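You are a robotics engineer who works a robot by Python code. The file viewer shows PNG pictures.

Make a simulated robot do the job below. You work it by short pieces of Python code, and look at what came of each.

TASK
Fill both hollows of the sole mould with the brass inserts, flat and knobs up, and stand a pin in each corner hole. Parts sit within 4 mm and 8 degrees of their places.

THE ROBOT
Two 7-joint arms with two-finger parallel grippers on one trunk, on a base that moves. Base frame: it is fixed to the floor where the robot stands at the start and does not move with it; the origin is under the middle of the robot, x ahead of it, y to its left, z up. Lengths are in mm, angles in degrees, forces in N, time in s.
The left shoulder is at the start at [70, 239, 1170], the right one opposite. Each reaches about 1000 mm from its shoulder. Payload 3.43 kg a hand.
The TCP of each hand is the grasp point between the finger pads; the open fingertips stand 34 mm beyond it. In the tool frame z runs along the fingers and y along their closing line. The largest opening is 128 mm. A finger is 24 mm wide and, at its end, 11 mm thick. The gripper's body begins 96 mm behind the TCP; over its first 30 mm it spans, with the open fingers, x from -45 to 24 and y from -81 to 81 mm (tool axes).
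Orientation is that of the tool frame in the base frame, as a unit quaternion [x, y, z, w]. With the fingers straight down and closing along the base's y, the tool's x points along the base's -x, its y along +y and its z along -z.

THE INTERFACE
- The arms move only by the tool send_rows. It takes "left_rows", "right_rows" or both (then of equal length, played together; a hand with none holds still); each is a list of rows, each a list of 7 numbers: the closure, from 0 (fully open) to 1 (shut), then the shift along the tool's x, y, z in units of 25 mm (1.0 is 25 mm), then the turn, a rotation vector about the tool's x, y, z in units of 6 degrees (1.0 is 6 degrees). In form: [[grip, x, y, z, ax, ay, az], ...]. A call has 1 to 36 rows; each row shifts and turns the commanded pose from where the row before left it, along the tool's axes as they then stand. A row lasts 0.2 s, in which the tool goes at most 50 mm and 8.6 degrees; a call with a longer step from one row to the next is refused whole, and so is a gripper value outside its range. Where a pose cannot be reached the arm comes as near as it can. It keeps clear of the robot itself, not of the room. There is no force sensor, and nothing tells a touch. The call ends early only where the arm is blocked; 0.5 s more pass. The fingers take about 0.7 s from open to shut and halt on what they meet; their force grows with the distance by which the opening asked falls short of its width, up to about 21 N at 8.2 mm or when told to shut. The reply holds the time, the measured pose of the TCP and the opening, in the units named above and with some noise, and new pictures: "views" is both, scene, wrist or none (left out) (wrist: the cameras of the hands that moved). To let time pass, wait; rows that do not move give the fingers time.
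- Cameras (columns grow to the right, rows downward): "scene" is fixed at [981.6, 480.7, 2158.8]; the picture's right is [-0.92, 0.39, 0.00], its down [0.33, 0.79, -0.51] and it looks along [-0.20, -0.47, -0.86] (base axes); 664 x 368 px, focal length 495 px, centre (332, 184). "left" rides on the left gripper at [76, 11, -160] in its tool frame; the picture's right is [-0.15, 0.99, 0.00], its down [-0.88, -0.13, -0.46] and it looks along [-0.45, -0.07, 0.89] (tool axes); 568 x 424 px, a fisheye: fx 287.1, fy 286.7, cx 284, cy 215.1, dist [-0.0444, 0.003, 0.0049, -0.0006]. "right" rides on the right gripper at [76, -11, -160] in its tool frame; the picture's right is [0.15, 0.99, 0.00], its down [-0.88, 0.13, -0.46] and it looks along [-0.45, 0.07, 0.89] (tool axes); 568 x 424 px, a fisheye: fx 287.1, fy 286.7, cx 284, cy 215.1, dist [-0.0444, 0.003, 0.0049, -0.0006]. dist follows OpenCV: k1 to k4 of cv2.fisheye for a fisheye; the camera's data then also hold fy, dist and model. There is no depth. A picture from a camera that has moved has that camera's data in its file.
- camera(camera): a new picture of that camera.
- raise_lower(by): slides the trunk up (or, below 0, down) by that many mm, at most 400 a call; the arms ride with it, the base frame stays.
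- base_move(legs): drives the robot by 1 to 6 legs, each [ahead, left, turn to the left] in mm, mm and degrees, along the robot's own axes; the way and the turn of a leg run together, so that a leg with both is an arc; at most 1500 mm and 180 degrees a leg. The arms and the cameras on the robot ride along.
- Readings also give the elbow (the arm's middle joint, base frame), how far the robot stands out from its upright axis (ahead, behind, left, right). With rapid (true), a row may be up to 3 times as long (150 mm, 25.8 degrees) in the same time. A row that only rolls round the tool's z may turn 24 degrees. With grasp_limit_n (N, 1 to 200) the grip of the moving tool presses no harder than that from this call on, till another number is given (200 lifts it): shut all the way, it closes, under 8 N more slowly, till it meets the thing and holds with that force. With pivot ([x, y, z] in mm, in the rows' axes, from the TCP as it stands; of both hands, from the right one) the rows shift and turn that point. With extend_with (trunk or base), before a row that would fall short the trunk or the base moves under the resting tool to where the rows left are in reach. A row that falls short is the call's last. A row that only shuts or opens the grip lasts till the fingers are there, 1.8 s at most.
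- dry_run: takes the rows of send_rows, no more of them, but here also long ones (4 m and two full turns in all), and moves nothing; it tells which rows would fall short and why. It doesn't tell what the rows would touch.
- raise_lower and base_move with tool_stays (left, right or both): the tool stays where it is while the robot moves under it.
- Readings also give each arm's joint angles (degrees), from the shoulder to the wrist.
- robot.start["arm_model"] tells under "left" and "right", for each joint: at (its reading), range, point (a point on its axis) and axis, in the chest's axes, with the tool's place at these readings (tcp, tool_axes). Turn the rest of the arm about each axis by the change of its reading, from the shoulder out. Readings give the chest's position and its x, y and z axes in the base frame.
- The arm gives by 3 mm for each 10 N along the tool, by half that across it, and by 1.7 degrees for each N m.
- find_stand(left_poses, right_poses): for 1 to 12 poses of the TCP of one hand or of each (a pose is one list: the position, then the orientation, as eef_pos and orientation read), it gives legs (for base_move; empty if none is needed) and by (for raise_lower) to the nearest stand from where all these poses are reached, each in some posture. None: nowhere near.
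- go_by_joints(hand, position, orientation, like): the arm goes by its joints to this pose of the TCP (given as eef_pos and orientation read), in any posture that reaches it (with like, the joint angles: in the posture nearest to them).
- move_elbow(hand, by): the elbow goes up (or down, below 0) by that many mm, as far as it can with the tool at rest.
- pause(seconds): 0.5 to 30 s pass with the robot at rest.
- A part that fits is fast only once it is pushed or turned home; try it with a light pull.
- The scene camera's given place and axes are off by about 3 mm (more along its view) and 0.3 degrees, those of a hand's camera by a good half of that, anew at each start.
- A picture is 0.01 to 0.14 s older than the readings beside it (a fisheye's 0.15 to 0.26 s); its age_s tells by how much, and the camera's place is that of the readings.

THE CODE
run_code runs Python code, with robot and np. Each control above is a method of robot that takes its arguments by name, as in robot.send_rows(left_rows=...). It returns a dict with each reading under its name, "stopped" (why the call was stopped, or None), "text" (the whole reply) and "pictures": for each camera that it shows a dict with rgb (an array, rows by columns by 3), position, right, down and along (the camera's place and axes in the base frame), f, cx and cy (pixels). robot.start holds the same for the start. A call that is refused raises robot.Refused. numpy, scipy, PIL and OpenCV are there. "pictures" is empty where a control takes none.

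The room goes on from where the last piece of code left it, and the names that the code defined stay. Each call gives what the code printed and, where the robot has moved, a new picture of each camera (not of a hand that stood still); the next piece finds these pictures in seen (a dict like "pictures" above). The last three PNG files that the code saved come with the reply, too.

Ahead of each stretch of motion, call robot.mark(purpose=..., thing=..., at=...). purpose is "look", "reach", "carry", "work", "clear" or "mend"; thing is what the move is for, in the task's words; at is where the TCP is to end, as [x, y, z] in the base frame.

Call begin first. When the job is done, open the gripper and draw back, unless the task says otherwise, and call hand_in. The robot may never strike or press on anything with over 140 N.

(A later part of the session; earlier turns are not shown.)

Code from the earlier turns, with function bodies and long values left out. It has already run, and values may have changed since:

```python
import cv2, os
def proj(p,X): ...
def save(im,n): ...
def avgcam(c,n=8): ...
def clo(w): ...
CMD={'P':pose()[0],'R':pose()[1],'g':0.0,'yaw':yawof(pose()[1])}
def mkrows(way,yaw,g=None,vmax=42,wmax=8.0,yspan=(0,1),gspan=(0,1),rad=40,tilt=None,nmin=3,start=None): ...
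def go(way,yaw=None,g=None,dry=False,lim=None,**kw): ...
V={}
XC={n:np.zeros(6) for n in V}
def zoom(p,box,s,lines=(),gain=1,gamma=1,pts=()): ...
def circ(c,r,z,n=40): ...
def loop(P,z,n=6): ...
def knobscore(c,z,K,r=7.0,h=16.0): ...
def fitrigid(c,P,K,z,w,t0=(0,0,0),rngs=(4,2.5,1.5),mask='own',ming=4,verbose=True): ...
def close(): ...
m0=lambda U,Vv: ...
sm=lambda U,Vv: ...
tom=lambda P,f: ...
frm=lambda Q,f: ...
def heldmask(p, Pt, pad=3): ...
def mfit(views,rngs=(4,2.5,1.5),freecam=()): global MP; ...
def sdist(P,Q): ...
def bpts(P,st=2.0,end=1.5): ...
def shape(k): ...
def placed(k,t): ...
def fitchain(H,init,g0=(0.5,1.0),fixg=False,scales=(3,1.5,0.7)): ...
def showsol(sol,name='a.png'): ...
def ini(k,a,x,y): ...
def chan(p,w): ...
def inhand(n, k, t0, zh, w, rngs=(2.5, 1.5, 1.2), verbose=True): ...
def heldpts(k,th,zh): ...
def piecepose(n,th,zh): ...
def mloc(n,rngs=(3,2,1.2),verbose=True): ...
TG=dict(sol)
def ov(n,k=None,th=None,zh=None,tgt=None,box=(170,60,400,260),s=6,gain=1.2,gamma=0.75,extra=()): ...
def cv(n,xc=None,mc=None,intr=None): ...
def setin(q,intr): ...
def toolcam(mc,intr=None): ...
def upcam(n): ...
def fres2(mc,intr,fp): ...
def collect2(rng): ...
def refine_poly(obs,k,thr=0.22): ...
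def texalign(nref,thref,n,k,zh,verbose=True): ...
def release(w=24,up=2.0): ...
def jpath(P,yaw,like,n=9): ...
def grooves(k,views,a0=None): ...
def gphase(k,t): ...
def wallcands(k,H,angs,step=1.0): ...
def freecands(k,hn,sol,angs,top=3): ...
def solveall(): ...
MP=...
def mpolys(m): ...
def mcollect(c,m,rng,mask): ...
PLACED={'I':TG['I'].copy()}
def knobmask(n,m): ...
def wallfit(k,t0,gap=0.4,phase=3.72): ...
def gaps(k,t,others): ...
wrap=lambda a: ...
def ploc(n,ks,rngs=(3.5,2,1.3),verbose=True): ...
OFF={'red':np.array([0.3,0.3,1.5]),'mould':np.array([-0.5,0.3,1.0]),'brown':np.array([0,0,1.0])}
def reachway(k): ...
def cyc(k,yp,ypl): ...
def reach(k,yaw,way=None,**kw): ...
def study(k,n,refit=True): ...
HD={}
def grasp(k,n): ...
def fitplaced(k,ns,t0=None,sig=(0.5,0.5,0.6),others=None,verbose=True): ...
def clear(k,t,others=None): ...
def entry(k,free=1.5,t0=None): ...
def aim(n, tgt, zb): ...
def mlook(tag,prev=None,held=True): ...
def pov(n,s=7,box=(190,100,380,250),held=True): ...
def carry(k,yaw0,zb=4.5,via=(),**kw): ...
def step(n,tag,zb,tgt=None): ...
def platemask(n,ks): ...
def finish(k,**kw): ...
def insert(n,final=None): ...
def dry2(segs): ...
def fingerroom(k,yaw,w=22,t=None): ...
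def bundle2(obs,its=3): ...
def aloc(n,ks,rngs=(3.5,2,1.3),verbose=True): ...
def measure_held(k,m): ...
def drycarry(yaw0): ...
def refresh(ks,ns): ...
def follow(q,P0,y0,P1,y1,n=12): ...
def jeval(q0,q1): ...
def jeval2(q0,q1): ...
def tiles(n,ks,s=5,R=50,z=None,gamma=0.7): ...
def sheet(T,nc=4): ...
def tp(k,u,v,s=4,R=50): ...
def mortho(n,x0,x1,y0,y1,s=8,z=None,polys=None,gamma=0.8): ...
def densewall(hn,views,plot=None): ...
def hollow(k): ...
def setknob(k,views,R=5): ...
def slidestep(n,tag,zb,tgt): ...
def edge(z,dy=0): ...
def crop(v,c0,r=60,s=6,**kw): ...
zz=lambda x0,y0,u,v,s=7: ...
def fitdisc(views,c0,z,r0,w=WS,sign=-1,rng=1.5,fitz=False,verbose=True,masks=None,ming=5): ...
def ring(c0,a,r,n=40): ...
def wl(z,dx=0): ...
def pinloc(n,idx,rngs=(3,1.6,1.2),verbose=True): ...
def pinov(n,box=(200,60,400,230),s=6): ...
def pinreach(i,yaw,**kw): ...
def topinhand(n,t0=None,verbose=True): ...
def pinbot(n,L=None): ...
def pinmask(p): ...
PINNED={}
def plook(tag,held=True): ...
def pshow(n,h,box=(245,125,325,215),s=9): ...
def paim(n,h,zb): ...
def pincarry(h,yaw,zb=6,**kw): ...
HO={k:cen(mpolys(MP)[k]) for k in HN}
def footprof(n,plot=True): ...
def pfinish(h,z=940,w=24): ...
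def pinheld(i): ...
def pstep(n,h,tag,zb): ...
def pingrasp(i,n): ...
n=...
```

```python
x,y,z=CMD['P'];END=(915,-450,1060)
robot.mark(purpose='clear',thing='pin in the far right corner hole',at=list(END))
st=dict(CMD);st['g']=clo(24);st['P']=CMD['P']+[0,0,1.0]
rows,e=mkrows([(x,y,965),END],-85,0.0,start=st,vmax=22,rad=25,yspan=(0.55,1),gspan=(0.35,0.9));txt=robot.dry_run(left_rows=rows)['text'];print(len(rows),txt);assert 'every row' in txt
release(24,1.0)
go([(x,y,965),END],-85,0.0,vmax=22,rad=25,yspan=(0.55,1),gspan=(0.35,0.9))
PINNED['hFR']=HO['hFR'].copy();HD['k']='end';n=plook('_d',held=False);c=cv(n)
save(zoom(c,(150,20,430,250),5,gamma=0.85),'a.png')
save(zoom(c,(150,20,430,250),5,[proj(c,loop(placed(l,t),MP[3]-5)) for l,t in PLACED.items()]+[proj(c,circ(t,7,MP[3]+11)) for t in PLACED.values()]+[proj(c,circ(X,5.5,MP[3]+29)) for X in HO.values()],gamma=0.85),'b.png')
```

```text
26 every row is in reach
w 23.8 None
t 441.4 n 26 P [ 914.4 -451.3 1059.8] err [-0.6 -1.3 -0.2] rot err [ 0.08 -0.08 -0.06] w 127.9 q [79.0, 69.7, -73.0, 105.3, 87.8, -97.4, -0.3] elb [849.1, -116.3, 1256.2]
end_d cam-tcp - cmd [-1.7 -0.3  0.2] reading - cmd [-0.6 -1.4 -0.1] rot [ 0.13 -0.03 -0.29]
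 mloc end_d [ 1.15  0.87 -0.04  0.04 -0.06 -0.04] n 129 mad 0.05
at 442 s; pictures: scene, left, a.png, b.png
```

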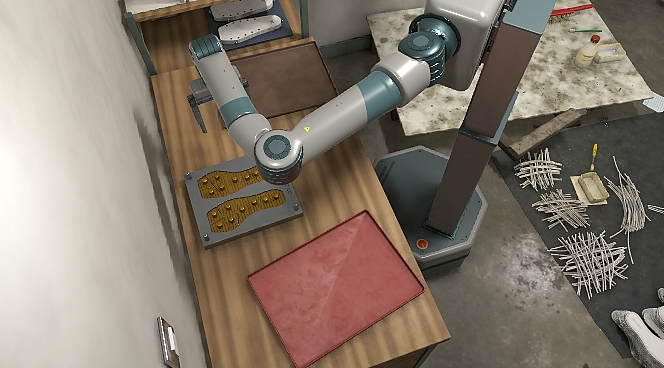

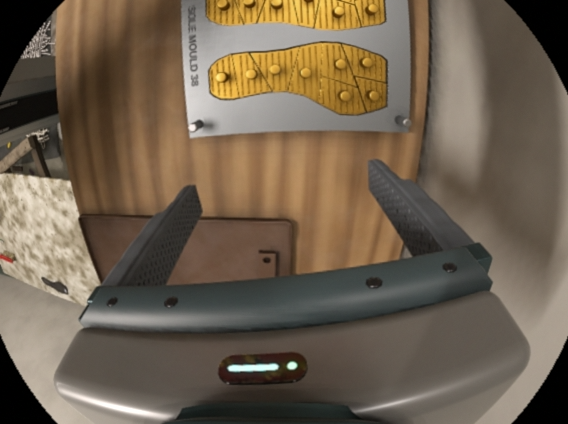

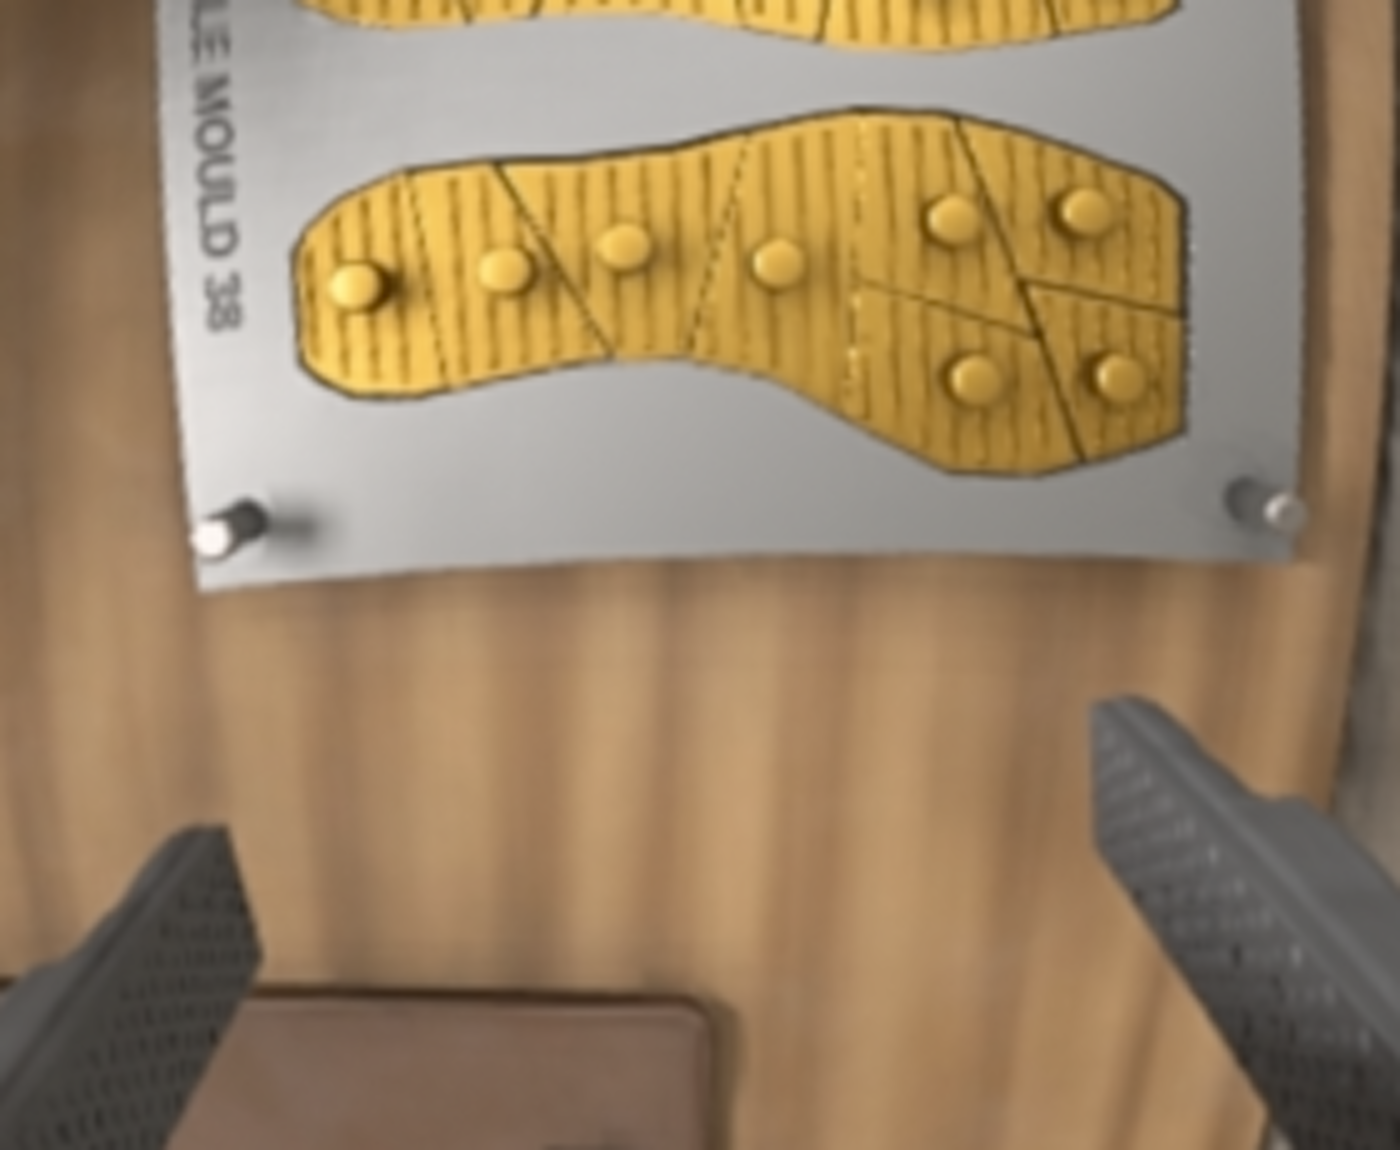

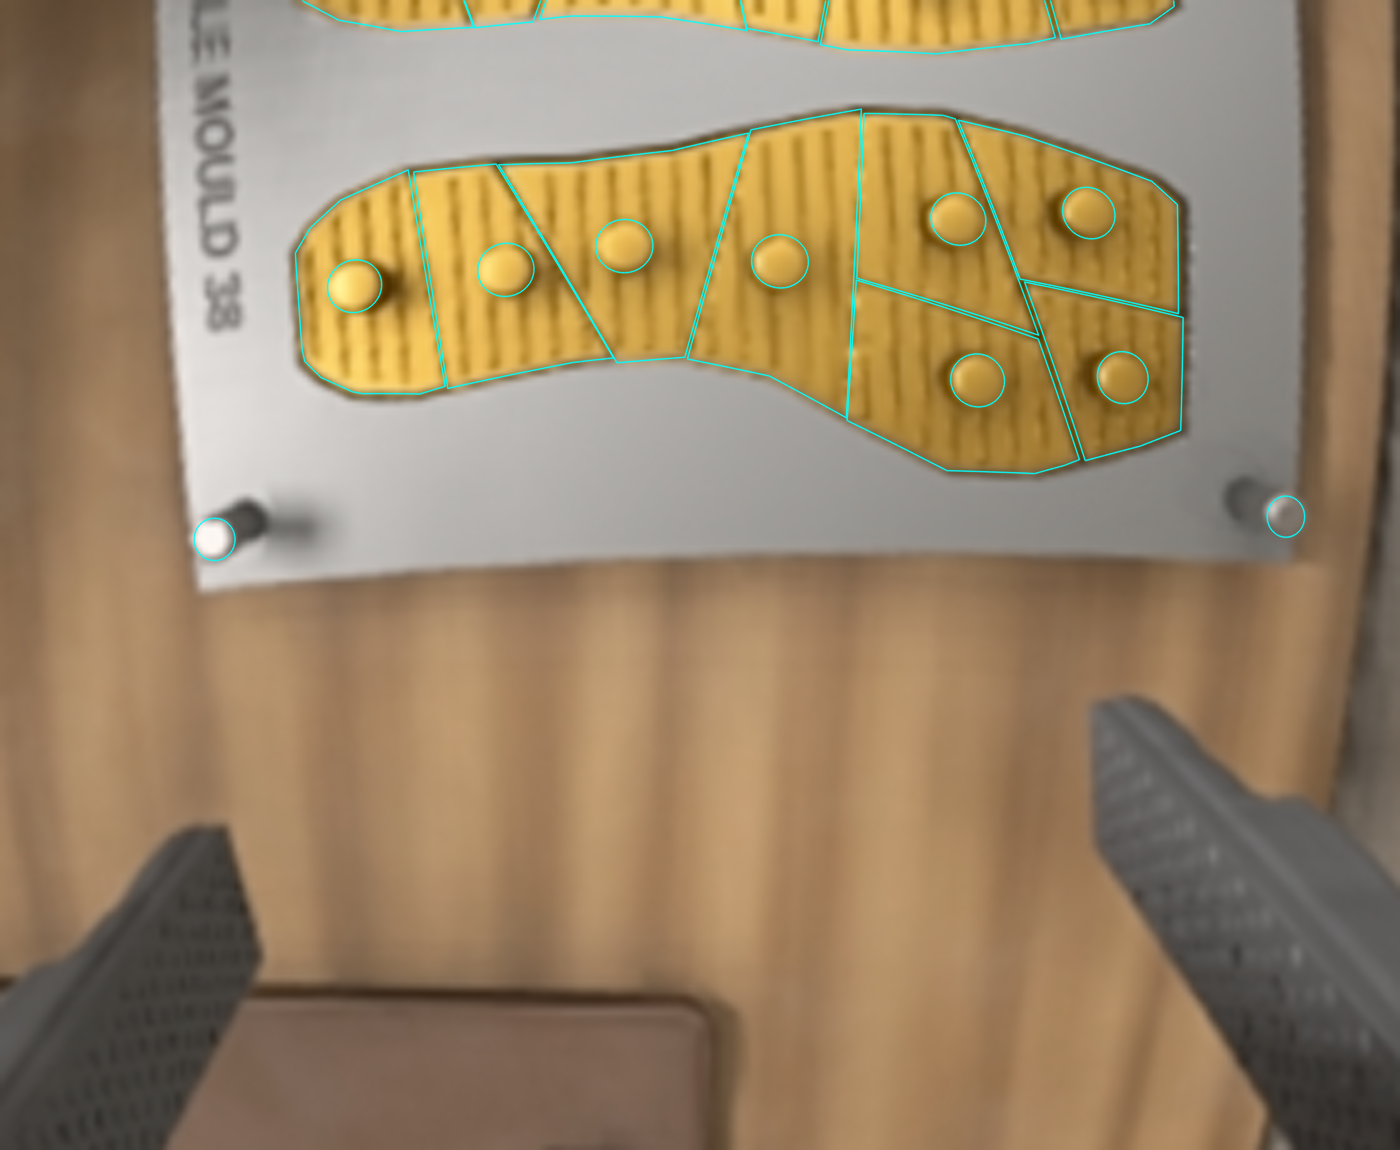

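```python
vs=['K_d','L_d','N_d','p0_d','p1_d','p2_d','p2_a','p3_a','p3_c','end_d']
def kscore(X,views):
    tot=0;m=0
    for v in views:
        c=cv(v);u=proj(c,X)
        if not(15<u[0]<553 and 12<u[1]<410) or V[v]['mask'][int(u[1]),int(u[0])] or np.linalg.norm(c['position'][:2]-X[:2])>1.1*(c['position'][2]-X[2]): continue
        tot+=knobscore(c,X[2]-16,X[None,:2],6.8,16)[0];m+=1
    return tot,m
for k,t in PLACED.items():
    vv=[v for v in vs if not(k=='L' and v in('K_d','N_d')) and not(k=='K' and v=='N_d')]
    best=max(((kscore(np.r_[t[:2]+[dx,dy],z],vv),z,dx,dy) for z in np.arange(MP[3]+7,MP[3]+17,1.0) for dx in(-1,-.5,0,.5,1) for dy in(-1,-.5,0,.5,1)),key=lambda o:o[0][0])
    print(k,'knob top over rim',round(best[1]-MP[3],1),'views',best[0][1],'off target',(t-TG[k]).round(1))
p,_=avgcam('scene',8);V['scene3']=p;XC['scene3']=XC['scene'];c=cv('scene3')
save(np.hstack([zoom(c,(175,135,315,260),6,gamma=0.8),zoom(c,(175,135,315,260),6,[proj(c,np.array([[*X,MP[3]],[*X,MP[3]+29]])) for X in HO.values()]+[proj(c,circ(t,7,MP[3]+11)) for t in PLACED.values()],gamma=0.8)]),'a.png')
T=[]
for v,h in(('p1_d','hNL'),('p3_c','hFL'),('p2_d','hNL'),('p3_a','hFL')):
    c=cv(v);u=proj(c,np.r_[HO[h],MP[3]+15]).round().astype(int)
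    if 25<u[0]<543 and 25<u[1]<399: T.append(zoom(c,(u[0]-25,u[1]-25,u[0]+25,u[1]+25),9,[proj(c,circ(HO[h],5.5,MP[3]+29)),proj(c,circ(HO[h],6.3,MP[3]))],gamma=0.8))
save(np.hstack(T),'b.png')
```

```text
I knob top over rim 13.0 views 5 off target [ 0.3  0.2 -1.1]
B knob top over rim 13.0 views 4 off target [-0.1 -0.4 -0.1]
D knob top over rim 13.0 views 6 off target [ 0.3 -0.3  0.1]
E knob top over rim 12.0 views 7 off target [-0.6  0.5  0. ]
G knob top over rim 13.0 views 6 off target [-0.6  0.8 -0. ]
A knob top over rim 12.0 views 4 off target [-0.5 -0.   0.4]
H knob top over rim 12.0 views 8 off target [-0.7  0.1 -0.3]
C knob top over rim 12.0 views 8 off target [-0.4 -0.5  0.3]
F knob top over rim 12.0 views 7 off target [0.2 0.7 0. ]
M knob top over rim 12.0 views 6 off target [ 0.7  0.4 -0.2]
O knob top over rim 12.0 views 7 off target [-1.  -0.6  0.1]
P knob top over rim 12.0 views 7 off target [-0.2 -0.9  0. ]
J knob top over rim 12.0 views 7 off target [-0.1 -0.5  0. ]
N knob top over rim 12.0 views 7 off target [-1.5 -0.4 -0.6]
K knob top over rim 12.0 views 7 off target [-0.2 -1.1  0.1]
L knob top over rim 12.0 views 6 off target [-1.   0.2  0.9]
at 442 s; pictures: a.png, b.png
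```

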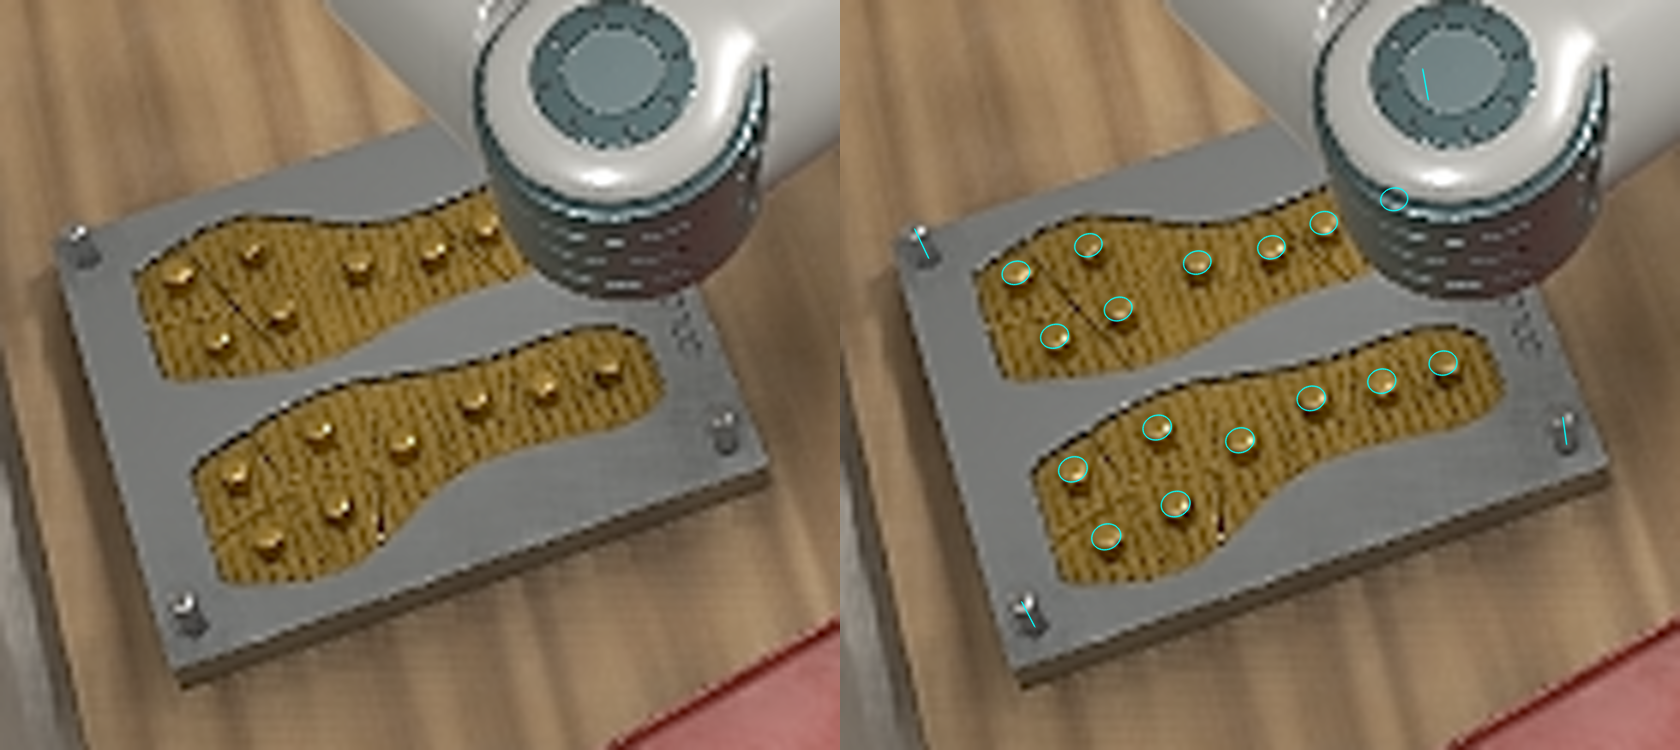

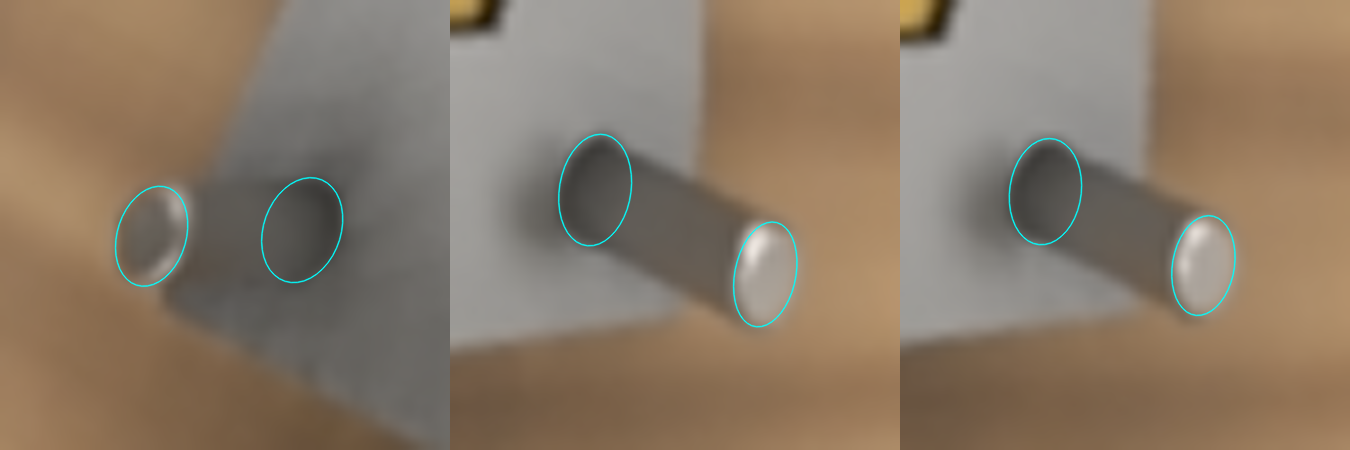

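Request:
hand_in()

```text
Handed in.
```

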